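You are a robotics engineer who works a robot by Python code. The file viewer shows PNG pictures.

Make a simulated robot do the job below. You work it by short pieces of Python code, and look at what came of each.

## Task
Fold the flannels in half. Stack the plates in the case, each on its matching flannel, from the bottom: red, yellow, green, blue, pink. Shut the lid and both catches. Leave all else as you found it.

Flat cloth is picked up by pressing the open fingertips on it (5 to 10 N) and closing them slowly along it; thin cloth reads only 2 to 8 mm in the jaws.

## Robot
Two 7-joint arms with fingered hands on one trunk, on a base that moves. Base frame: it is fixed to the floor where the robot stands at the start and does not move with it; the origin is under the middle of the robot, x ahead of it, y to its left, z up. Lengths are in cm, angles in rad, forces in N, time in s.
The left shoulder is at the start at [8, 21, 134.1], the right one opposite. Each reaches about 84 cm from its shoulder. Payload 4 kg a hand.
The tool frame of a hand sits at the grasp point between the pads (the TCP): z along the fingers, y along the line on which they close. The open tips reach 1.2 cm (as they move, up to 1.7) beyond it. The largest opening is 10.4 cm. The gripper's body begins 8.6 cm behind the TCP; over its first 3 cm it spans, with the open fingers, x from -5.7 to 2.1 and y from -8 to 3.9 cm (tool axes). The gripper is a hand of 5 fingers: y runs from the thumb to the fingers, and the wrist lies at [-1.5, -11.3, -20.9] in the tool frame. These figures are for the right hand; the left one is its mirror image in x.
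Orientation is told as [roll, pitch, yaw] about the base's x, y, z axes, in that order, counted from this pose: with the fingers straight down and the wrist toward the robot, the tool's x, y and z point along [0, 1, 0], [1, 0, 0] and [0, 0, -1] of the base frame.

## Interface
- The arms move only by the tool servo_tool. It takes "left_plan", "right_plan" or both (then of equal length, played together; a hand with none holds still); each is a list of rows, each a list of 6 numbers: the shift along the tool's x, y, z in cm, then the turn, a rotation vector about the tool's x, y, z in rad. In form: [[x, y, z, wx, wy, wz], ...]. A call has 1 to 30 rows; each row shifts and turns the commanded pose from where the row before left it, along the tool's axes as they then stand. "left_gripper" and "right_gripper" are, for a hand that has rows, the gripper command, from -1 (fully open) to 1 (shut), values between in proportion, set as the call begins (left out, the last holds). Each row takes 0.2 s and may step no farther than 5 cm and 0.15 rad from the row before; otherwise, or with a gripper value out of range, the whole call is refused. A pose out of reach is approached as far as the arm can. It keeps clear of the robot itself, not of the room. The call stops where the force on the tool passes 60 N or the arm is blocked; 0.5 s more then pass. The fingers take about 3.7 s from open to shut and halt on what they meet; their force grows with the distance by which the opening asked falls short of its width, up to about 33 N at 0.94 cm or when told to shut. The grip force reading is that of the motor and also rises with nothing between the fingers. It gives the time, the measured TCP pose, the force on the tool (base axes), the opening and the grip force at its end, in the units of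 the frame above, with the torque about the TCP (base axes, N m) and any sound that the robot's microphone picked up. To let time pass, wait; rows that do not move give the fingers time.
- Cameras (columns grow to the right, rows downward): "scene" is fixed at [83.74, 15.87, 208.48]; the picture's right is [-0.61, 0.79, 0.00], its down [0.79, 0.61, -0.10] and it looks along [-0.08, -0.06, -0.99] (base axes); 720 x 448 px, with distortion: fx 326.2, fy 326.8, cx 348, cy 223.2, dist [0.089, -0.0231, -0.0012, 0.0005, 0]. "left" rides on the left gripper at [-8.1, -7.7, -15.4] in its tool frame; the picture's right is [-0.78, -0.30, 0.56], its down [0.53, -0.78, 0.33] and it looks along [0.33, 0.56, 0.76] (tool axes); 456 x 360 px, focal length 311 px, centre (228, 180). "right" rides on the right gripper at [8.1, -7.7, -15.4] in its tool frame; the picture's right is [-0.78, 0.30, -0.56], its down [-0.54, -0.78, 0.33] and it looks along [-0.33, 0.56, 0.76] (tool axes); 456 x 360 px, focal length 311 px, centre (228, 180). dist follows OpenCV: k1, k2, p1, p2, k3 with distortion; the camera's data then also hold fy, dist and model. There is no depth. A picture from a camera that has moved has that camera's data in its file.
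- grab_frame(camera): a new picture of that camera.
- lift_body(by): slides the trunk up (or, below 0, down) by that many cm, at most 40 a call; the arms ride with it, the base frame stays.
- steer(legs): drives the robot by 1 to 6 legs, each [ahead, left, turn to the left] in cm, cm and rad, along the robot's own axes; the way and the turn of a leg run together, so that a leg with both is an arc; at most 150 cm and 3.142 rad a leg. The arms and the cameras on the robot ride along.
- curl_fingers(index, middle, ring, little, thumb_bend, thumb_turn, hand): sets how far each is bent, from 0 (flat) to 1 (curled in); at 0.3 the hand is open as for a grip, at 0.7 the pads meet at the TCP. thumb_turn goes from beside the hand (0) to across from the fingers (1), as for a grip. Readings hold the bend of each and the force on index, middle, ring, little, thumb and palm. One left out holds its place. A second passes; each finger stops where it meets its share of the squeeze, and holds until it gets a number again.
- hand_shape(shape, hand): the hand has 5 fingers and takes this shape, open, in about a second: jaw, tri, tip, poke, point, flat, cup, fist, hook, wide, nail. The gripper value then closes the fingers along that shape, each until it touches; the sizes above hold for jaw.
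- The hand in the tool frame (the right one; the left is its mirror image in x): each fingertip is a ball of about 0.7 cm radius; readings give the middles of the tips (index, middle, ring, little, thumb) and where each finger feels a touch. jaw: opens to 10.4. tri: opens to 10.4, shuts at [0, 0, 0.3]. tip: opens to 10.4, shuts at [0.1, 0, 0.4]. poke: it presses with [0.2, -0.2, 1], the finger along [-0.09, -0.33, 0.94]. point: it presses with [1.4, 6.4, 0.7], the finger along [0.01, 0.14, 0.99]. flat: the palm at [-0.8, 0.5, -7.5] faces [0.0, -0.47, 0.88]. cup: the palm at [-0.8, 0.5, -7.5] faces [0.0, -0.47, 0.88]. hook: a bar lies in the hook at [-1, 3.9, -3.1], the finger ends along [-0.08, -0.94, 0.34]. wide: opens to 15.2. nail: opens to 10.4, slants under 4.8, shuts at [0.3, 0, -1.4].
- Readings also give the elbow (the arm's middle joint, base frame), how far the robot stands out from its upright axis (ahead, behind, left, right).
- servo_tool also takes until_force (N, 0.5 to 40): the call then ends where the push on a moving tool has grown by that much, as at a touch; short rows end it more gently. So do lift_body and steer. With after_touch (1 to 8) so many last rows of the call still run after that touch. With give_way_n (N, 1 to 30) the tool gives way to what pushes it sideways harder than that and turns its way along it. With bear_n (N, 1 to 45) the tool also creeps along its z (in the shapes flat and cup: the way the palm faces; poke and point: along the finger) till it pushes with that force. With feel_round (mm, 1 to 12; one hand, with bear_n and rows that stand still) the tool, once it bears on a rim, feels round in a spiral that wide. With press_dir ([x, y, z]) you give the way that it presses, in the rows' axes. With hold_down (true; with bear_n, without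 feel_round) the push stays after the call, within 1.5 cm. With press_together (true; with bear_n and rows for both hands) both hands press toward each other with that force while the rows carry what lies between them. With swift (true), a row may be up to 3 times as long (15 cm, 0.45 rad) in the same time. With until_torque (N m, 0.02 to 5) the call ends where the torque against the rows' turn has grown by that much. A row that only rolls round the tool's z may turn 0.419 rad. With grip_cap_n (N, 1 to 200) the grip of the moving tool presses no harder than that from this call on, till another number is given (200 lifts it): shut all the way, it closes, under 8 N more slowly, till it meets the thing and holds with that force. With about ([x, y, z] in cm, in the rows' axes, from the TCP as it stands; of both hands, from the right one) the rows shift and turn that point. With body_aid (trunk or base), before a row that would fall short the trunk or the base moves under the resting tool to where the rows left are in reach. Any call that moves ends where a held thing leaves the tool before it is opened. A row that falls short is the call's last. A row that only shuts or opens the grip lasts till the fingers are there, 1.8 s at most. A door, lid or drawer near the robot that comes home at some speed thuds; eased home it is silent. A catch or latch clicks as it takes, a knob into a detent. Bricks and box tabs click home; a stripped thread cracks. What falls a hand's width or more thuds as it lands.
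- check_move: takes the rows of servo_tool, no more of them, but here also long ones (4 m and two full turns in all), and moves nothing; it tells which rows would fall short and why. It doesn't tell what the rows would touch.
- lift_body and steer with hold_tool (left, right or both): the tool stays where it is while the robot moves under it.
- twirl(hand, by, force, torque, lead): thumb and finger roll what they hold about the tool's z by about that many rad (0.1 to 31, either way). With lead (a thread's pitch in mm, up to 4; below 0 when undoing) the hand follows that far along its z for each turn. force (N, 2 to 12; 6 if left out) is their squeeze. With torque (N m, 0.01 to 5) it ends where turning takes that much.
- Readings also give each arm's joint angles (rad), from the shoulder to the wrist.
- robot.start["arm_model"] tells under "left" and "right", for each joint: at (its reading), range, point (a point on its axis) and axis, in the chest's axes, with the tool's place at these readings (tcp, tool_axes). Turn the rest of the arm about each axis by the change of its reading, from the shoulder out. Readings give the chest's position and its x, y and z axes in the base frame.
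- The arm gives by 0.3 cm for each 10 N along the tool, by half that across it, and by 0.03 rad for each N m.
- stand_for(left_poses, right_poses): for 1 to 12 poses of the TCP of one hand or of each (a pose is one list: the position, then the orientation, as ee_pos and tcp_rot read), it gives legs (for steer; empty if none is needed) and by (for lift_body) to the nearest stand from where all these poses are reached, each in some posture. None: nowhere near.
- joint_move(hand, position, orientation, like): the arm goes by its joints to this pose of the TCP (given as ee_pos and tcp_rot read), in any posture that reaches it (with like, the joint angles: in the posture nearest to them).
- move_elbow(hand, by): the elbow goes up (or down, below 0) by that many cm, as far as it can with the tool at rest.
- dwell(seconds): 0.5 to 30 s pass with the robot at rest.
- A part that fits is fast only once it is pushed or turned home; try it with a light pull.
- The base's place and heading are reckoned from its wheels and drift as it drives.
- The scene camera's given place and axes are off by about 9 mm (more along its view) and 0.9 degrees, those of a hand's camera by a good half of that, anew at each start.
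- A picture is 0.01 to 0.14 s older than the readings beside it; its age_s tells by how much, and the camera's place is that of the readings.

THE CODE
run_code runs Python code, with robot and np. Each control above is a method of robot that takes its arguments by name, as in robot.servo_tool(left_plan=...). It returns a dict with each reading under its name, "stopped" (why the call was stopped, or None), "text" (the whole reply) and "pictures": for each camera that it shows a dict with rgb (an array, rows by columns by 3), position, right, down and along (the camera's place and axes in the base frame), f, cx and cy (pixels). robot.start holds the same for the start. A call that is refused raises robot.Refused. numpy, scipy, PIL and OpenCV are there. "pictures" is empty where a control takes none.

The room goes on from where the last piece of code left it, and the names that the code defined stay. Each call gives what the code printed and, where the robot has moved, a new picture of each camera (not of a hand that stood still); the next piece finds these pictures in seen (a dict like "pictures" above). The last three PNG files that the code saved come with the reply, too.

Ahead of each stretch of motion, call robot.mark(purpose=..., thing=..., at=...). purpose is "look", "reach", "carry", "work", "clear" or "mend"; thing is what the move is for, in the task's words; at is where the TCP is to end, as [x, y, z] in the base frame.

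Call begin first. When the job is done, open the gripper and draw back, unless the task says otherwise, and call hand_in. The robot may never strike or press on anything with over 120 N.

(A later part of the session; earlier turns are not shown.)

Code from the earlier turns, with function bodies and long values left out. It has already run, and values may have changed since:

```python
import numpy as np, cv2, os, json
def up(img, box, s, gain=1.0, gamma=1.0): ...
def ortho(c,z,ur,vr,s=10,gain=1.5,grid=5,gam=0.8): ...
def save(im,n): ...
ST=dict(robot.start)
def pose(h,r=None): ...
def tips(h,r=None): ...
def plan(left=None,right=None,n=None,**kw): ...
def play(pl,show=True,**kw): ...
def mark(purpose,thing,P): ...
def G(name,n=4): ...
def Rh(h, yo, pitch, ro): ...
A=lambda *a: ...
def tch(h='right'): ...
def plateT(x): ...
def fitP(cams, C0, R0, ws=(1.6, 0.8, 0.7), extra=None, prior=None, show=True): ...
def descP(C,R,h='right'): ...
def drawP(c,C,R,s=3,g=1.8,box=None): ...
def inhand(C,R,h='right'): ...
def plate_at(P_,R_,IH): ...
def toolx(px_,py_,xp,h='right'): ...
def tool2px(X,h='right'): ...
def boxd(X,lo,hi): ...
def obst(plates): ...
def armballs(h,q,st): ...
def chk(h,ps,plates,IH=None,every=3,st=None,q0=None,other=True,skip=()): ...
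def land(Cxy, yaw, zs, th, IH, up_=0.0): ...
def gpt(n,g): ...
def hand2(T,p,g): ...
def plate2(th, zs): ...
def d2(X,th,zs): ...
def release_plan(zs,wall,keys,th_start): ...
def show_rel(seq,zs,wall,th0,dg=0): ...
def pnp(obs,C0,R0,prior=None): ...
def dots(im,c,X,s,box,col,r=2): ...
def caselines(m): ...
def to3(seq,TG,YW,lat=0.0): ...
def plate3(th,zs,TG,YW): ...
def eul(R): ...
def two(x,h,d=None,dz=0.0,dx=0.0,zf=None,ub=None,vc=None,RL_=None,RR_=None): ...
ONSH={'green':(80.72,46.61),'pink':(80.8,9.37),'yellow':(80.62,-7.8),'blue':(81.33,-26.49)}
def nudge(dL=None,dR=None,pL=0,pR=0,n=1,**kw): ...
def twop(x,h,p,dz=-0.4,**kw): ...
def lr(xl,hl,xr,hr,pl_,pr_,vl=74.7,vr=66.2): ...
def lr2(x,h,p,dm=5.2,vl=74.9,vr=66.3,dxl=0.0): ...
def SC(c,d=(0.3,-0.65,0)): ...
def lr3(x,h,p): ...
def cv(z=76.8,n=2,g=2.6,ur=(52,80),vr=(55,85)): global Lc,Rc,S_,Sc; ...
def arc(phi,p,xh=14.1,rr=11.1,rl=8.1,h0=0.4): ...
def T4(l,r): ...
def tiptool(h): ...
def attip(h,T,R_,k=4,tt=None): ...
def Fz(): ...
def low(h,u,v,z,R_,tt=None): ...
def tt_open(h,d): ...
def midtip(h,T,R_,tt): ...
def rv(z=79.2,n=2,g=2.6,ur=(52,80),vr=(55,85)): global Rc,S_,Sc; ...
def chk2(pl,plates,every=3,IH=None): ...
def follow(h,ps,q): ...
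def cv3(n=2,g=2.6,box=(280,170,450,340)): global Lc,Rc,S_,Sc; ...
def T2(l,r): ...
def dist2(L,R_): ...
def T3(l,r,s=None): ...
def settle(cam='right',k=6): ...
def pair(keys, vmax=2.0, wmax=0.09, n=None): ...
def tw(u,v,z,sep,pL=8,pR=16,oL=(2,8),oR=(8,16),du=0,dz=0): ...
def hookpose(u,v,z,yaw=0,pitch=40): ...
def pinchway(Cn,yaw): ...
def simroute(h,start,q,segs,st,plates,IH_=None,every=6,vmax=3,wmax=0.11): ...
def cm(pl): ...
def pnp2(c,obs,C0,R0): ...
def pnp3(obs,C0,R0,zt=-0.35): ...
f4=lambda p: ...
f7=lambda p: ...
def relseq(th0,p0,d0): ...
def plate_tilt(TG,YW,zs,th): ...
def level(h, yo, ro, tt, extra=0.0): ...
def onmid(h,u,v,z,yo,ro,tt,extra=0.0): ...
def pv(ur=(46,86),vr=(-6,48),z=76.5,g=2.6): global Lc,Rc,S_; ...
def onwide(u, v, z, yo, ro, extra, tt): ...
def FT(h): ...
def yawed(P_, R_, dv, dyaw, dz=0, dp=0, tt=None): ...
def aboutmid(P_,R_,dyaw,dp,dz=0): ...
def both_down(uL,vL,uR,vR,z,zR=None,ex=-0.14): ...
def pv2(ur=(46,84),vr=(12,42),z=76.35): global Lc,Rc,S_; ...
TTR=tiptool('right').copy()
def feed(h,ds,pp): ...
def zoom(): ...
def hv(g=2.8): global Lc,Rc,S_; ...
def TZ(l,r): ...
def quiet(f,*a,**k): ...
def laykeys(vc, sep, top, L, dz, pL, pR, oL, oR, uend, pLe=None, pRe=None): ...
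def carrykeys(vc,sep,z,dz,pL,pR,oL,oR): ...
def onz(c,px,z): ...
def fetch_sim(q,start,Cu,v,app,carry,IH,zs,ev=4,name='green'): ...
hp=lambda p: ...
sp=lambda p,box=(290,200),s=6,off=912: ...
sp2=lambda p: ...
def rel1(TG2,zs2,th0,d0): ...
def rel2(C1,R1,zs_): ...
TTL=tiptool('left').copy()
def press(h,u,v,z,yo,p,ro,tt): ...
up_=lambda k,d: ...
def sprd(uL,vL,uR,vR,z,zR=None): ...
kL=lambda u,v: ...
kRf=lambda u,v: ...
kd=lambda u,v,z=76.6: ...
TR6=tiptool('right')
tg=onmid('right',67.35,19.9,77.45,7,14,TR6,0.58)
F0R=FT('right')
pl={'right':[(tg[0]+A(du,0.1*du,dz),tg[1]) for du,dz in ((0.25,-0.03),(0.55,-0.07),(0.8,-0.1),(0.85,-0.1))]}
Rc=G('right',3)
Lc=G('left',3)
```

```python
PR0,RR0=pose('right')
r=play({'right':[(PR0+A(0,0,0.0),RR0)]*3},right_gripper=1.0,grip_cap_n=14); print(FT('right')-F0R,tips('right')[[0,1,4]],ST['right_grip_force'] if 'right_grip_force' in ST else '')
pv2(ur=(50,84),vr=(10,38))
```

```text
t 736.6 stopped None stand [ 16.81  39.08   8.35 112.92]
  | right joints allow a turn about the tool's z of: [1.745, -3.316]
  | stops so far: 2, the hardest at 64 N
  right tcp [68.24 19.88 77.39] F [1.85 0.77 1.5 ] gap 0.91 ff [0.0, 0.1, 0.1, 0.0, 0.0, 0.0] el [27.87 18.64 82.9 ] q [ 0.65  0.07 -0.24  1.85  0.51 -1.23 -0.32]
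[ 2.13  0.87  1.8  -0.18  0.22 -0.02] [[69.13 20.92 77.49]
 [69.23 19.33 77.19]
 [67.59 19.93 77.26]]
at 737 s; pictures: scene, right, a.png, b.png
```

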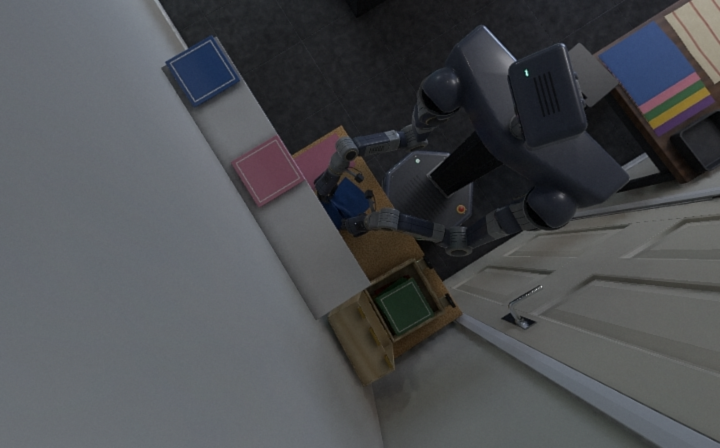

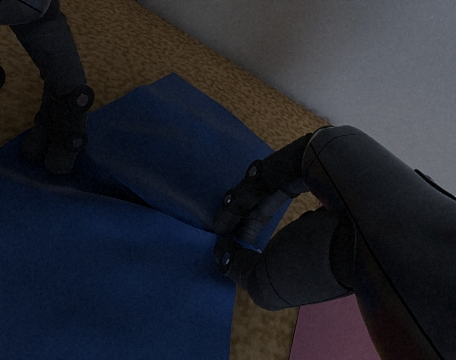

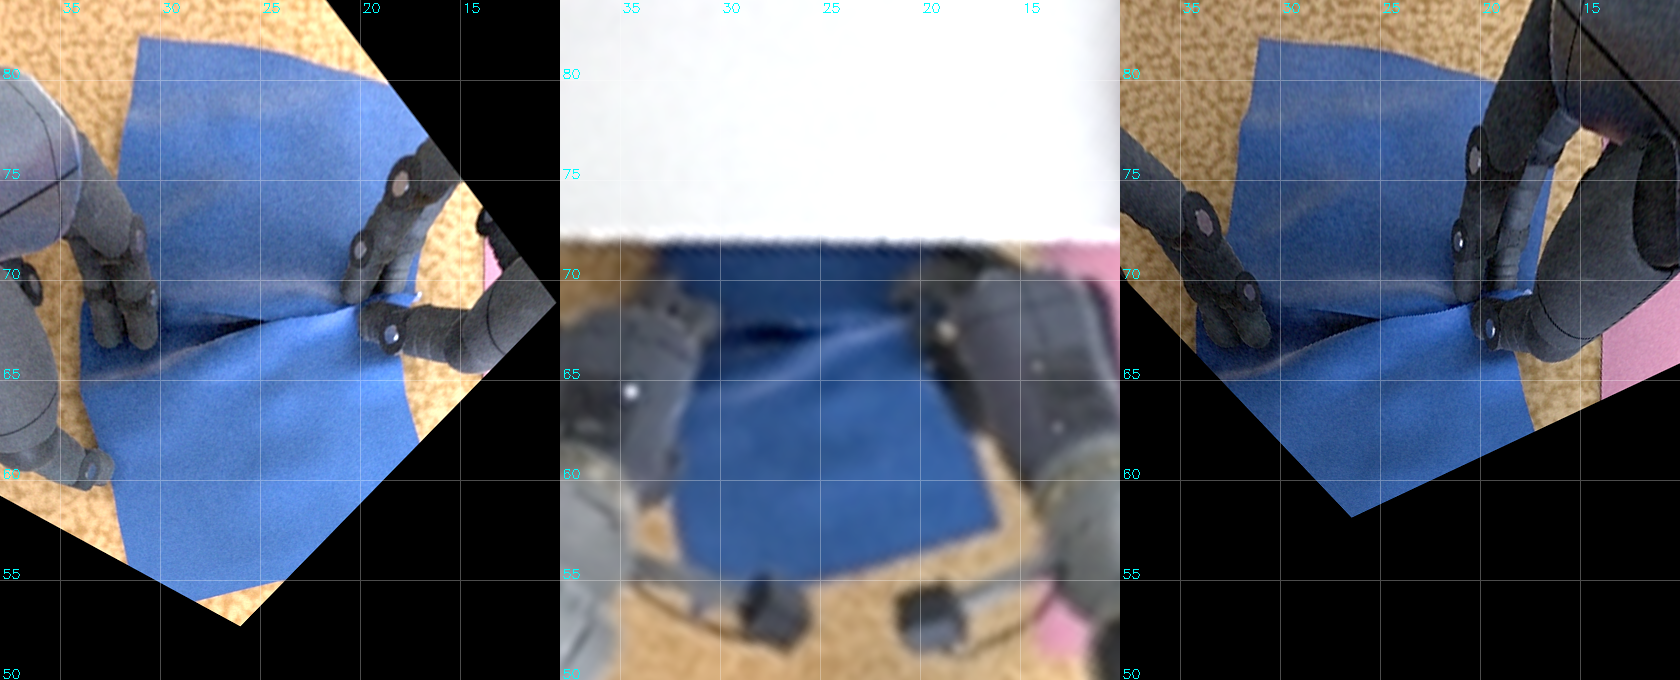

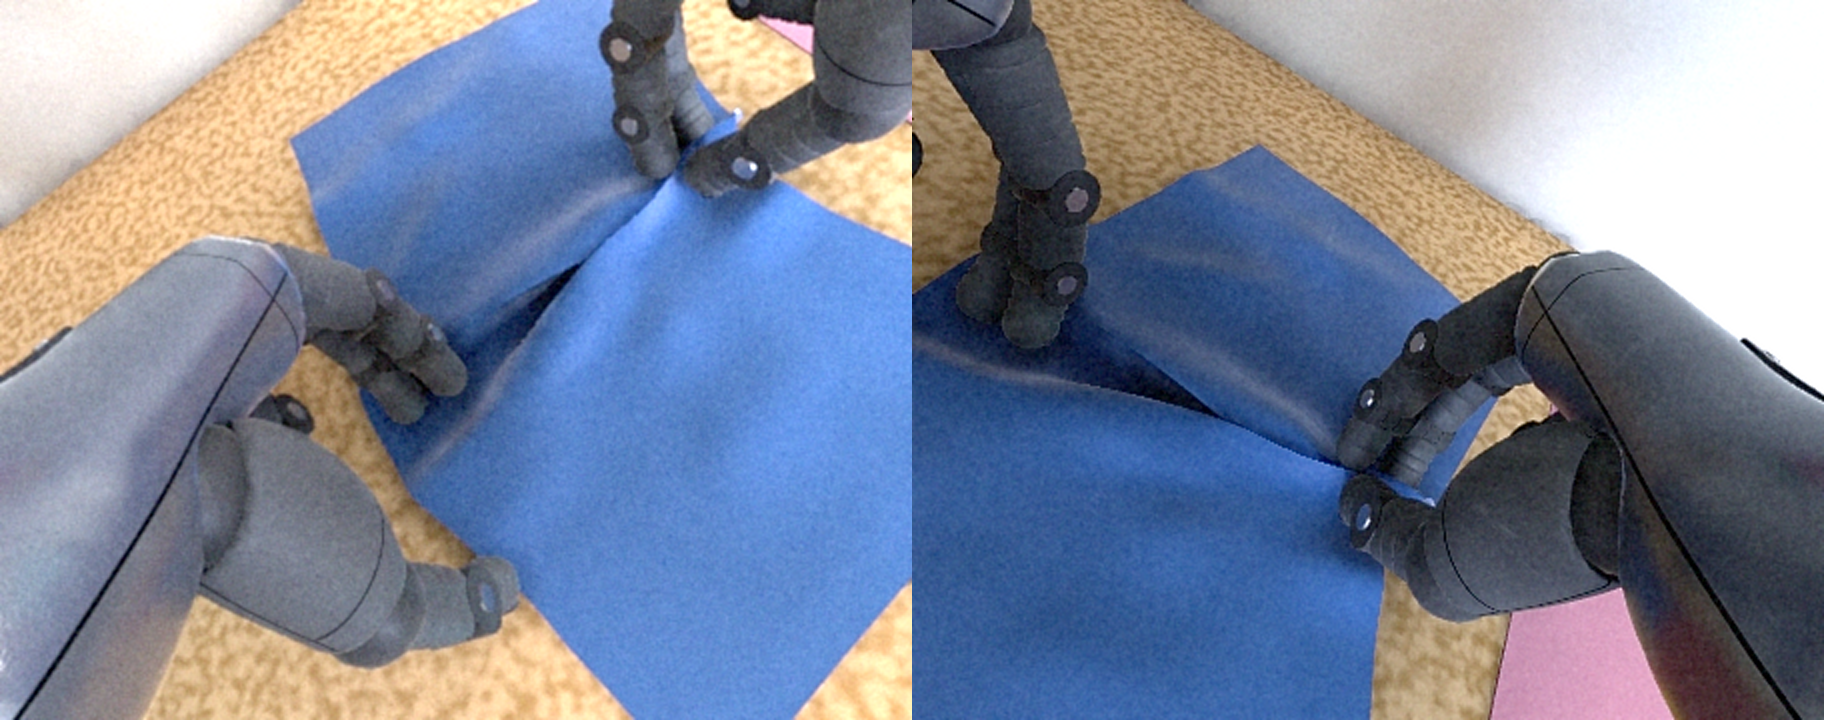

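```python
PR0,RR0=pose('right'); PL0,RL0=pose('left')
tL=onmid('left',66.8,32.6,80.0,6,12,TTL,-0.03)
pl=plan(left=[(PL0+A(0,0.1,1.8),RL0),tL],right=[(PR0+A(-0.1,0,1.0),RR0),(A(67.6,20.2,80.6),Rh('right',8,-2,14))],vmax=0.9)
print(cm(pl)[0],quiet(chk2,pl,ONSH),dist2(pl['left'][-1],pl['right'][-1]))
r=play(pl)
pv2(ur=(50,84),vr=(10,38))
```

```text
every row is in reach -0.04389738740735538 (np.float64(1.9513399803266163), np.float64(44.95669359608625))
t 738.5 stopped None stand [ 16.81  39.08   8.35 112.92]
  | left joints allow a turn about the tool's z of: [2.443, -2.094]
  | right joints allow a turn about the tool's z of: [1.222, -3.142]
  | stops so far: 2, the hardest at 64 N
  left tcp [66.82 32.98 79.92] F [ 0.89 -3.08  0.5 ] gap 5.13 ff [0.0, 0.1, 0.0, 0.1, 0.0, 0.1] el [37.31 60.52 87.2 ] q [-0.24  0.59 -0.68  1.48  0.07 -1.31  0.78]
  right tcp [67.55 20.25 80.57] F [ 0.19  1.24 -0.8 ] gap 0.82 ff [0.0, 0.0, 0.1, 0.0, 0.1, 0.0] el [33.5  15.81 83.6 ] q [ 0.6   0.29 -0.27  1.85  0.45 -1.57 -0.11]
at 739 s; pictures: scene, right, left, a.png, b.png
```

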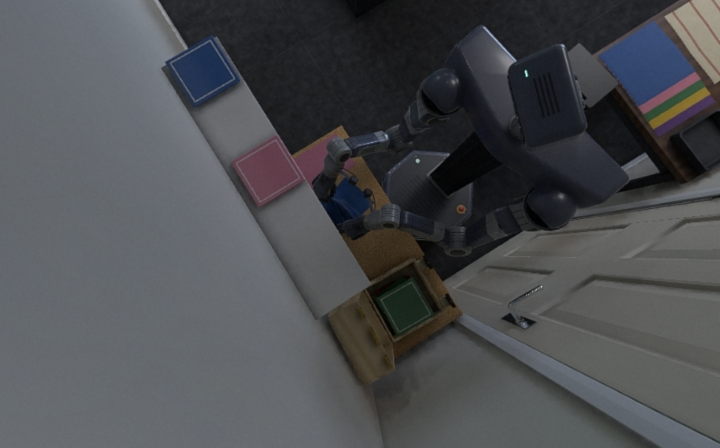

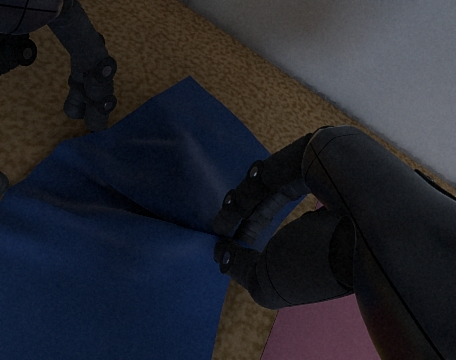

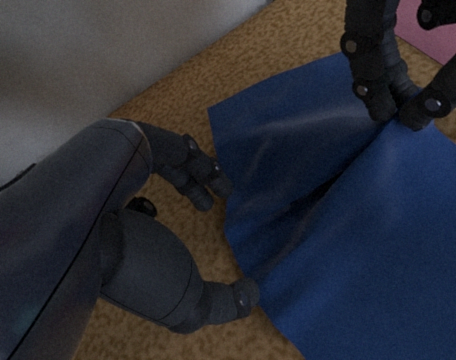

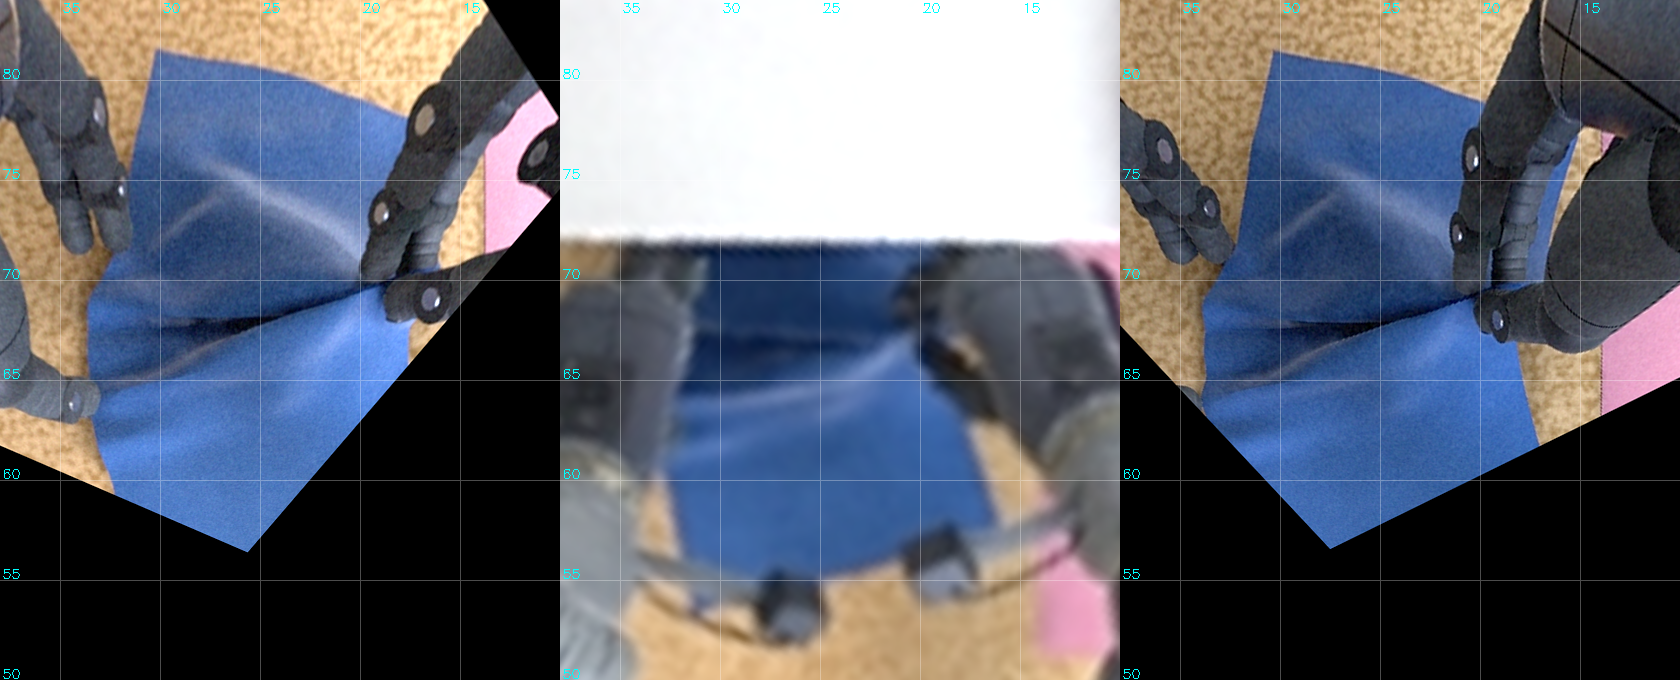

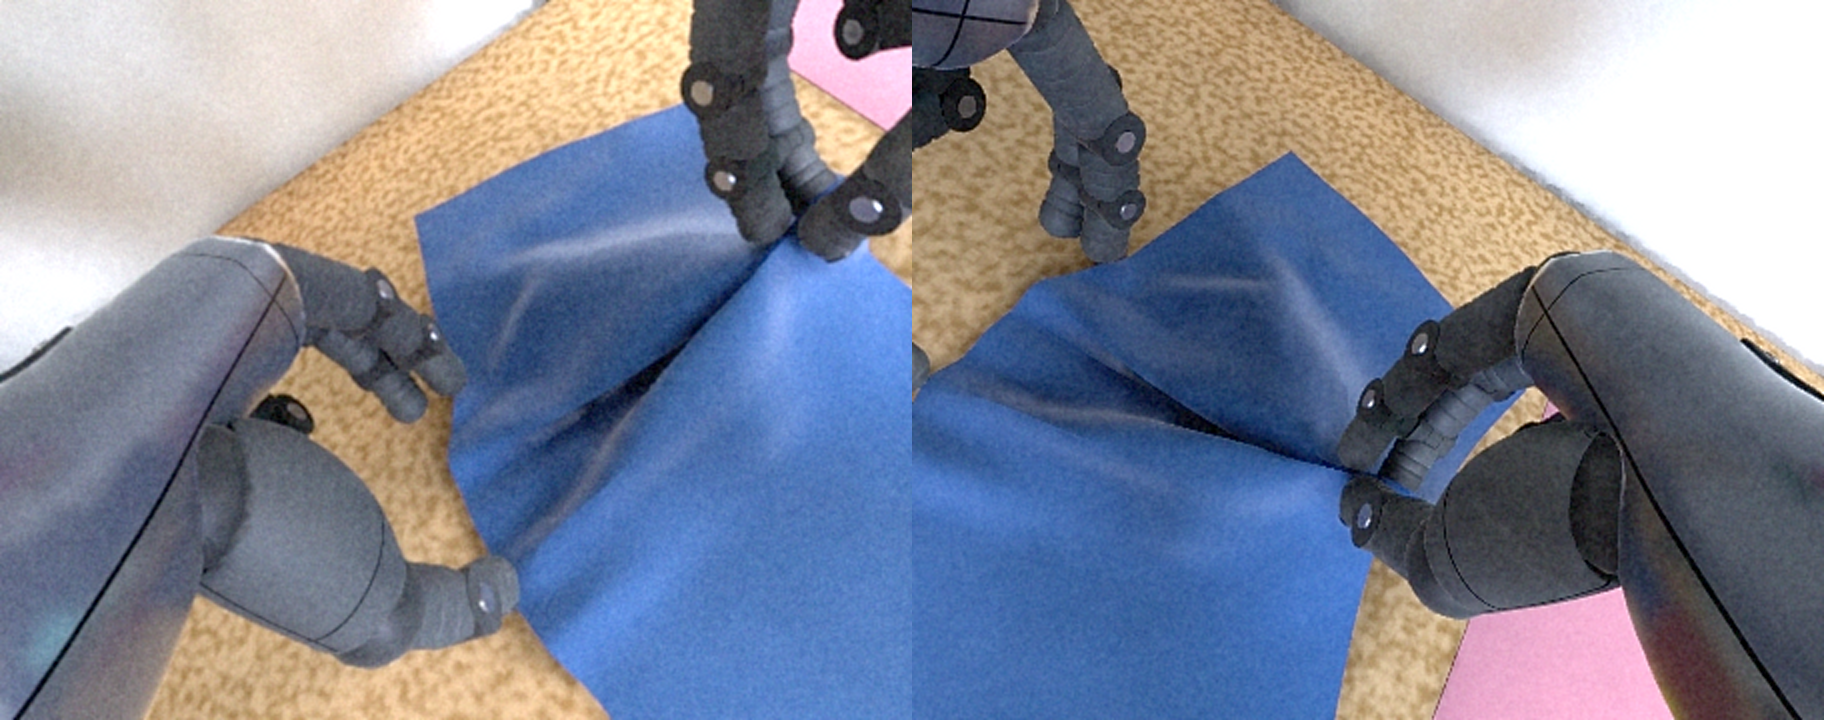

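```python
TL6=tiptool('left'); TL6[[0,1],1]-=0.58; TL6[4,1]+=0.58
PR0,RR0=pose('right')
for yo,ro in ((6,13),(10,14),(4,12)):
  for oR_ in ((8,-2,14),(13,6,16),(13,14,16),(15,20,16)):
    t=onmid('left',67.3,31.3,76.65,yo,ro,TL6,-0.03)
    print(yo,ro,oR_,round(dist2(t,(PR0,Rh('right',*oR_)))[0],1))
print(np.round(t[0]+TL6@t[1].T,2))
save(np.hstack([ortho(c,76.6,(58,76),(24,38),45,3.0) for c in (Lc,Rc)]),'a.png')
```

```text
6 13 (8, -2, 14) 2.4
6 13 (13, 6, 16) 3.1
6 13 (13, 14, 16) 3.5
6 13 (15, 20, 16) 4.7
10 14 (8, -2, 14) 3.2
10 14 (13, 6, 16) 4.0
10 14 (13, 14, 16) 4.4
10 14 (15, 20, 16) 5.5
4 12 (8, -2, 14) 2.0
4 12 (13, 6, 16) 2.6
4 12 (13, 14, 16) 3.0
4 12 (15, 20, 16) 4.2
[[70.03 30.2  77.12]
 [70.17 31.92 76.65]
 [66.5  35.01 81.98]
 [66.51 36.21 82.39]
 [64.5  31.54 76.68]]
at 739 s; pictures: a.png
```

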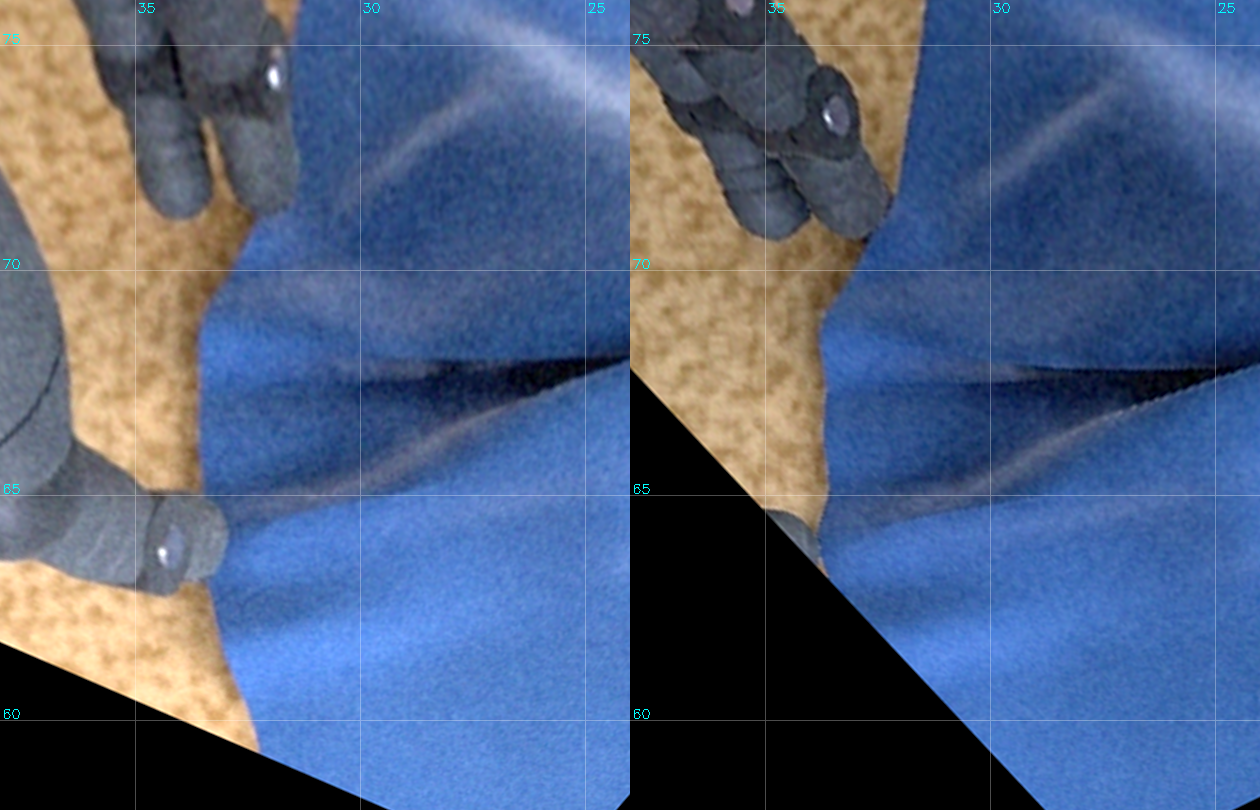

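```python
tL=onmid('left',67.25,30.8,76.65,8,13,TL6,-0.03); print(np.round(tL[0]+TL6@tL[1].T,2)[[0,1,4]])
F0L=FT('left')
mark('reach','blue flannel',tL[0])
pl=plan(left=[up_(tL,(0,0.2,1.6)),up_(tL,(0,0,0.6)),tL],right=[(PR0+A(0,0,-0.5),Rh('right',12,5,15))],vmax=0.9)
print(cm(pl)[0],dist2(pl['left'][-1],pl['right'][-1]))
r=play(pl,left_gripper=0.22)
print(FT('left')-F0L,tips('left')[[0,1,4]])
pv2(ur=(50,84),vr=(10,38))
```

```text
[[69.89 29.51 77.15]
 [70.16 31.21 76.65]
 [64.48 31.24 76.68]]
every row is in reach (np.float64(2.307638455316826), np.float64(43.96743276710564))
t 740.4 stopped None stand [ 16.81  39.08   8.35 112.93]
  | left joints allow a turn about the tool's z of: [2.269, -1.92]
  | right joints allow a turn about the tool's z of: [1.571, -3.142]
  | stops so far: 2, the hardest at 64 N
  left tcp [67.2  30.88 77.44] F [ 2.54 -2.06  5.2 ] gap 4.01 ff [0.0, 0.1, 0.0, 0.0, 0.0, 0.1] el [36.78 60.22 86.9 ] q [-0.27  0.57 -0.69  1.4   0.05 -1.16  0.78]
  right tcp [67.56 20.32 80.06] F [-0.11  0.6  -0.2 ] gap 0.82 ff [0.0, 0.0, 0.1, 0.0, 0.1, 0.0] el [31.18 16.88 83.1 ] q [ 0.64  0.2  -0.24  1.86  0.55 -1.45 -0.27]
[1.65 1.02 4.7  0.03 0.34 0.07] [[69.85 29.49 77.43]
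 [70.02 31.32 77.06]
 [64.43 31.22 76.94]]
at 740 s; pictures: scene, right, left, a.png, b.png
```

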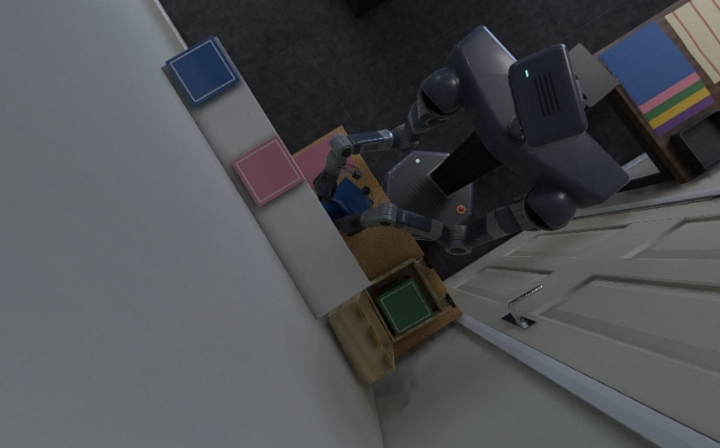

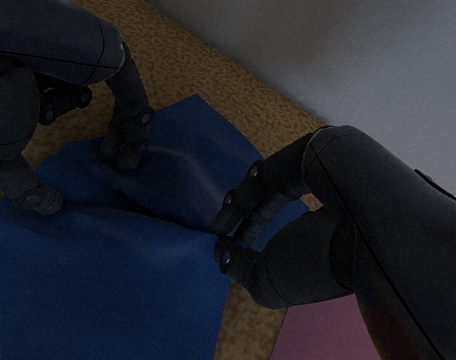

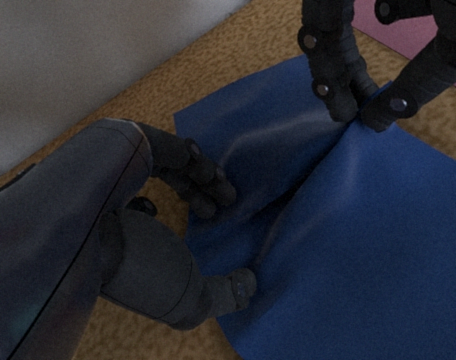

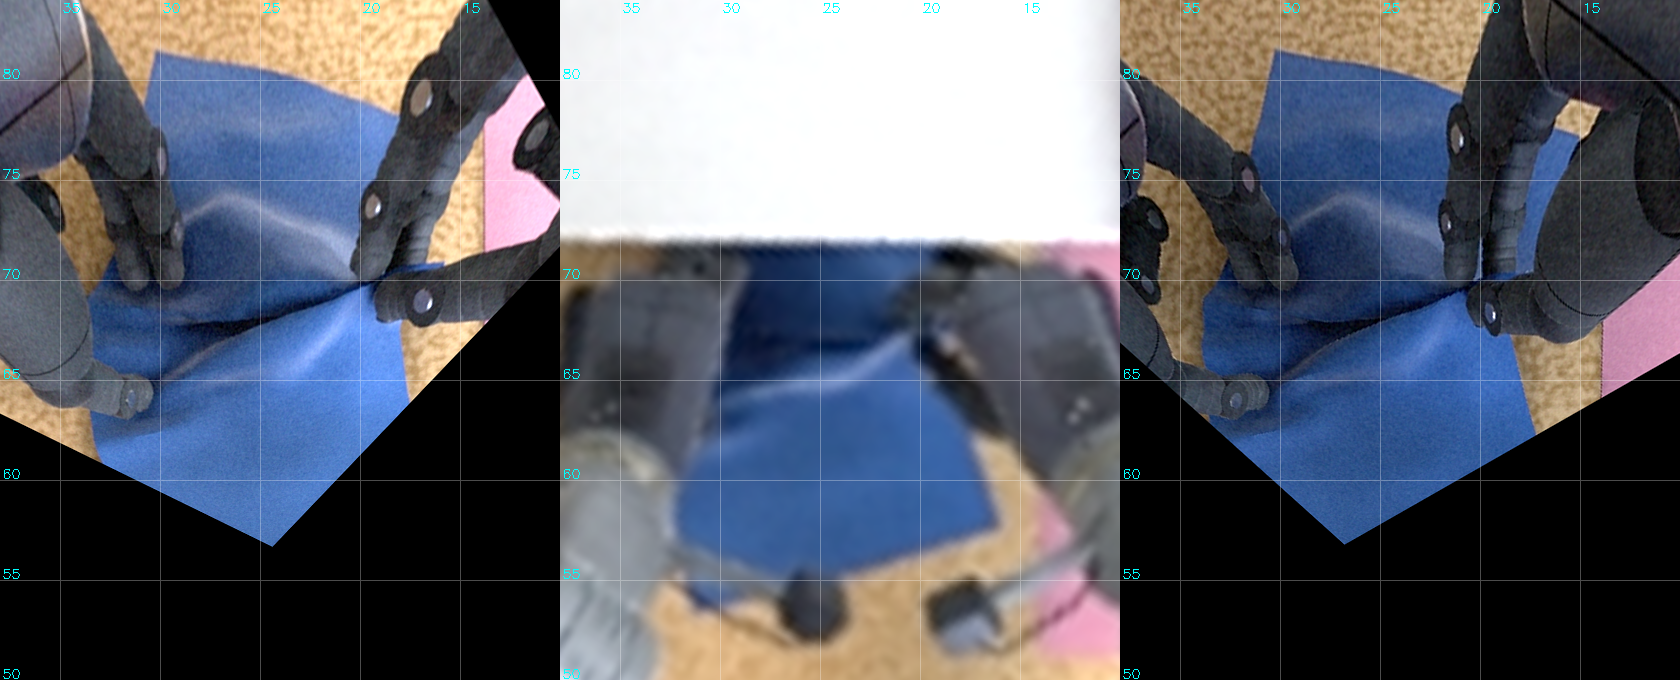

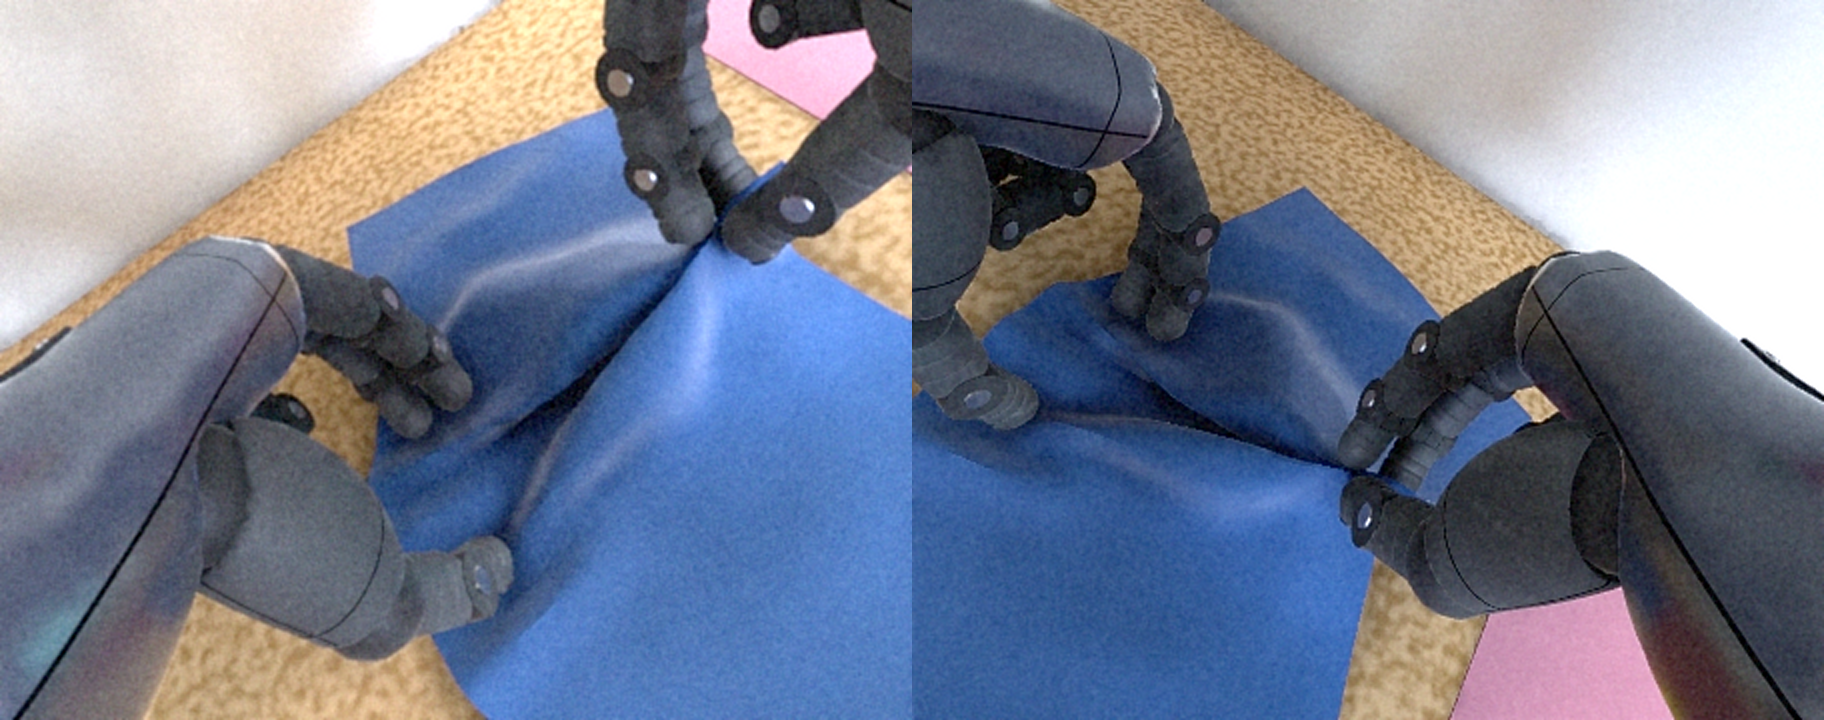

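```python
mark('work','blue flannel',tL[0])
pl={'left':[(tL[0]+A(0,0,-d),tL[1]) for d in (0.04,0.08,0.1,0.1)]}
r=play(pl,left_gripper=0.58,grip_cap_n=14); print(FT('left')-F0L,tips('left')[[0,1,4]])
Rc=G('right',3);Lc=G('left',3)
save(np.hstack([up(Lc['rgb'],(160,150,320,310),6,3.4,0.75),up(Rc['rgb'],(0,90,160,250),6,3.4,0.75)]),'a.png')
```

```text
t 741.6 stopped None stand [ 16.82  39.08   8.35 112.91]
  | left joints allow a turn about the tool's z of: [2.269, -1.92]
  | stops so far: 2, the hardest at 64 N
  left tcp [67.44 30.82 76.94] F [ 1.8  -5.62  4.5 ] gap 2.24 ff [0.0, 0.1, 0.0, 0.0, 0.0, 0.0] el [36.52 60.34 86.69] q [-0.27  0.56 -0.69  1.39  0.05 -1.13  0.78]
[ 0.91 -2.54  4.    0.19 -0.04  0.18] [[68.35 29.91 77.1 ]
 [68.74 31.51 76.79]
 [66.78 30.86 77.12]]
at 742 s; pictures: scene, left, a.png
```

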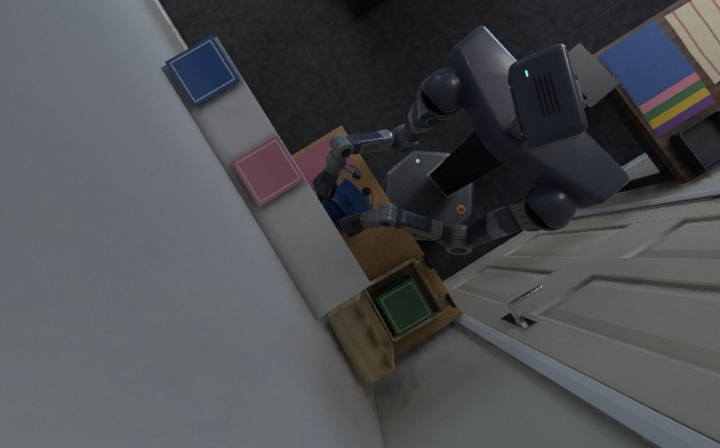

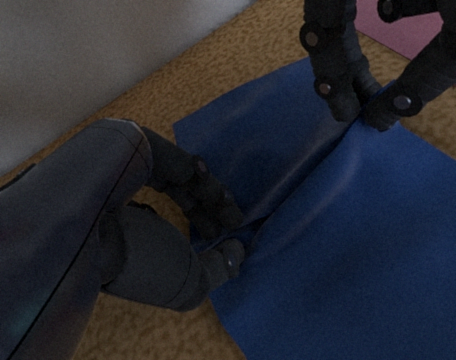

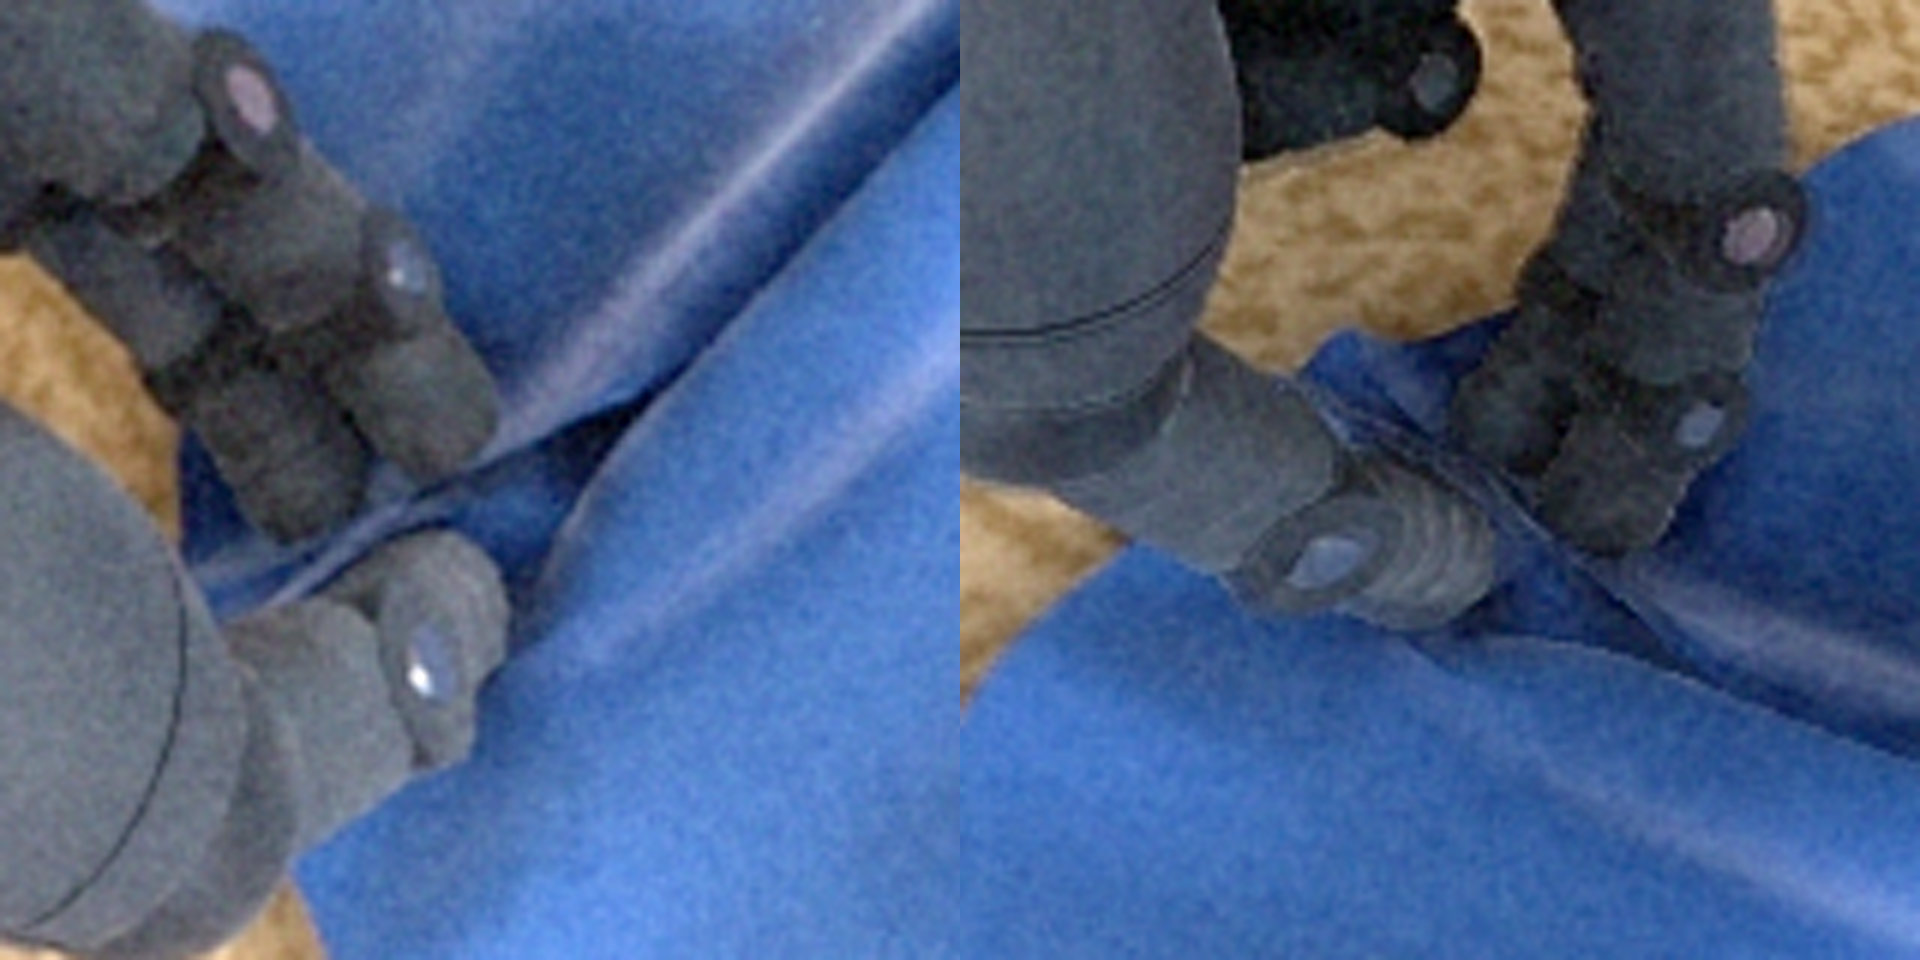

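```python
PL0,RL0=pose('left')
r=play({'left':[(PL0+A(0,0,0.0),RL0)]*3},left_gripper=1.0,grip_cap_n=14); print(FT('left')-F0L,tips('left')[[0,1,4]])
mark('work','blue flannel',A(66,26,83))
k=tw(66.3,26.0,82.5,11.3,2,10,(8,13),(12,15),0,-1.0)
print(dist2(*k))
pl=pair([k],vmax=1.0)
print(cm(pl)[0],len(pl['left']))
r=play(pl)
pv2(ur=(50,84),vr=(10,38))
```

```text
t 743.7 stopped None stand [ 16.81  39.08   8.35 112.92]
  | left joints allow a turn about the tool's z of: [2.269, -1.92]
  | stops so far: 2, the hardest at 64 N
  left tcp [67.52 30.87 77.23] F [ 3.68 -4.63  6.8 ] gap 0.51 ff [0.1, 1.7, 0.0, 0.1, 0.0, 0.0] el [36.43 60.3  86.7 ] q [-0.26  0.56 -0.69  1.4   0.04 -1.13  0.78]
[ 2.79 -1.55  6.3   0.25 -0.12  0.01] [[68.09 29.87 77.08]
 [68.4  31.62 76.9 ]
 [66.91 30.82 77.1 ]]
(np.float64(2.9041736716025772), np.float64(44.622024065710434))
every row is in reach 7
t 745.6 stopped None stand [ 16.81  39.08   8.35 112.91]
  | left joints allow a turn about the tool's z of: [2.443, -2.094]
  | right joints allow a turn about the tool's z of: [1.396, -3.316]
  | stops so far: 2, the hardest at 64 N
  left tcp [66.16 31.57 81.65] F [ 1.59 -4.74 -1.  ] gap 0.23 ff [0.1, 0.1, 0.1, 0.1, 0.1, 0.0] el [38.33 60.36 87.8 ] q [-0.25  0.63 -0.68  1.5   0.14 -1.33  0.77]
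  right tcp [66.34 20.31 83.  ] F [-0.7   3.15 -1.4 ] gap 0.8 ff [0.0, 0.1, 0.0, 0.1, 0.1, 0.1] el [29.86 17.56 82.99] q [ 0.67  0.15 -0.21  1.98  0.6  -1.46 -0.29]
at 746 s; pictures: scene, right, left, a.png, b.png
```

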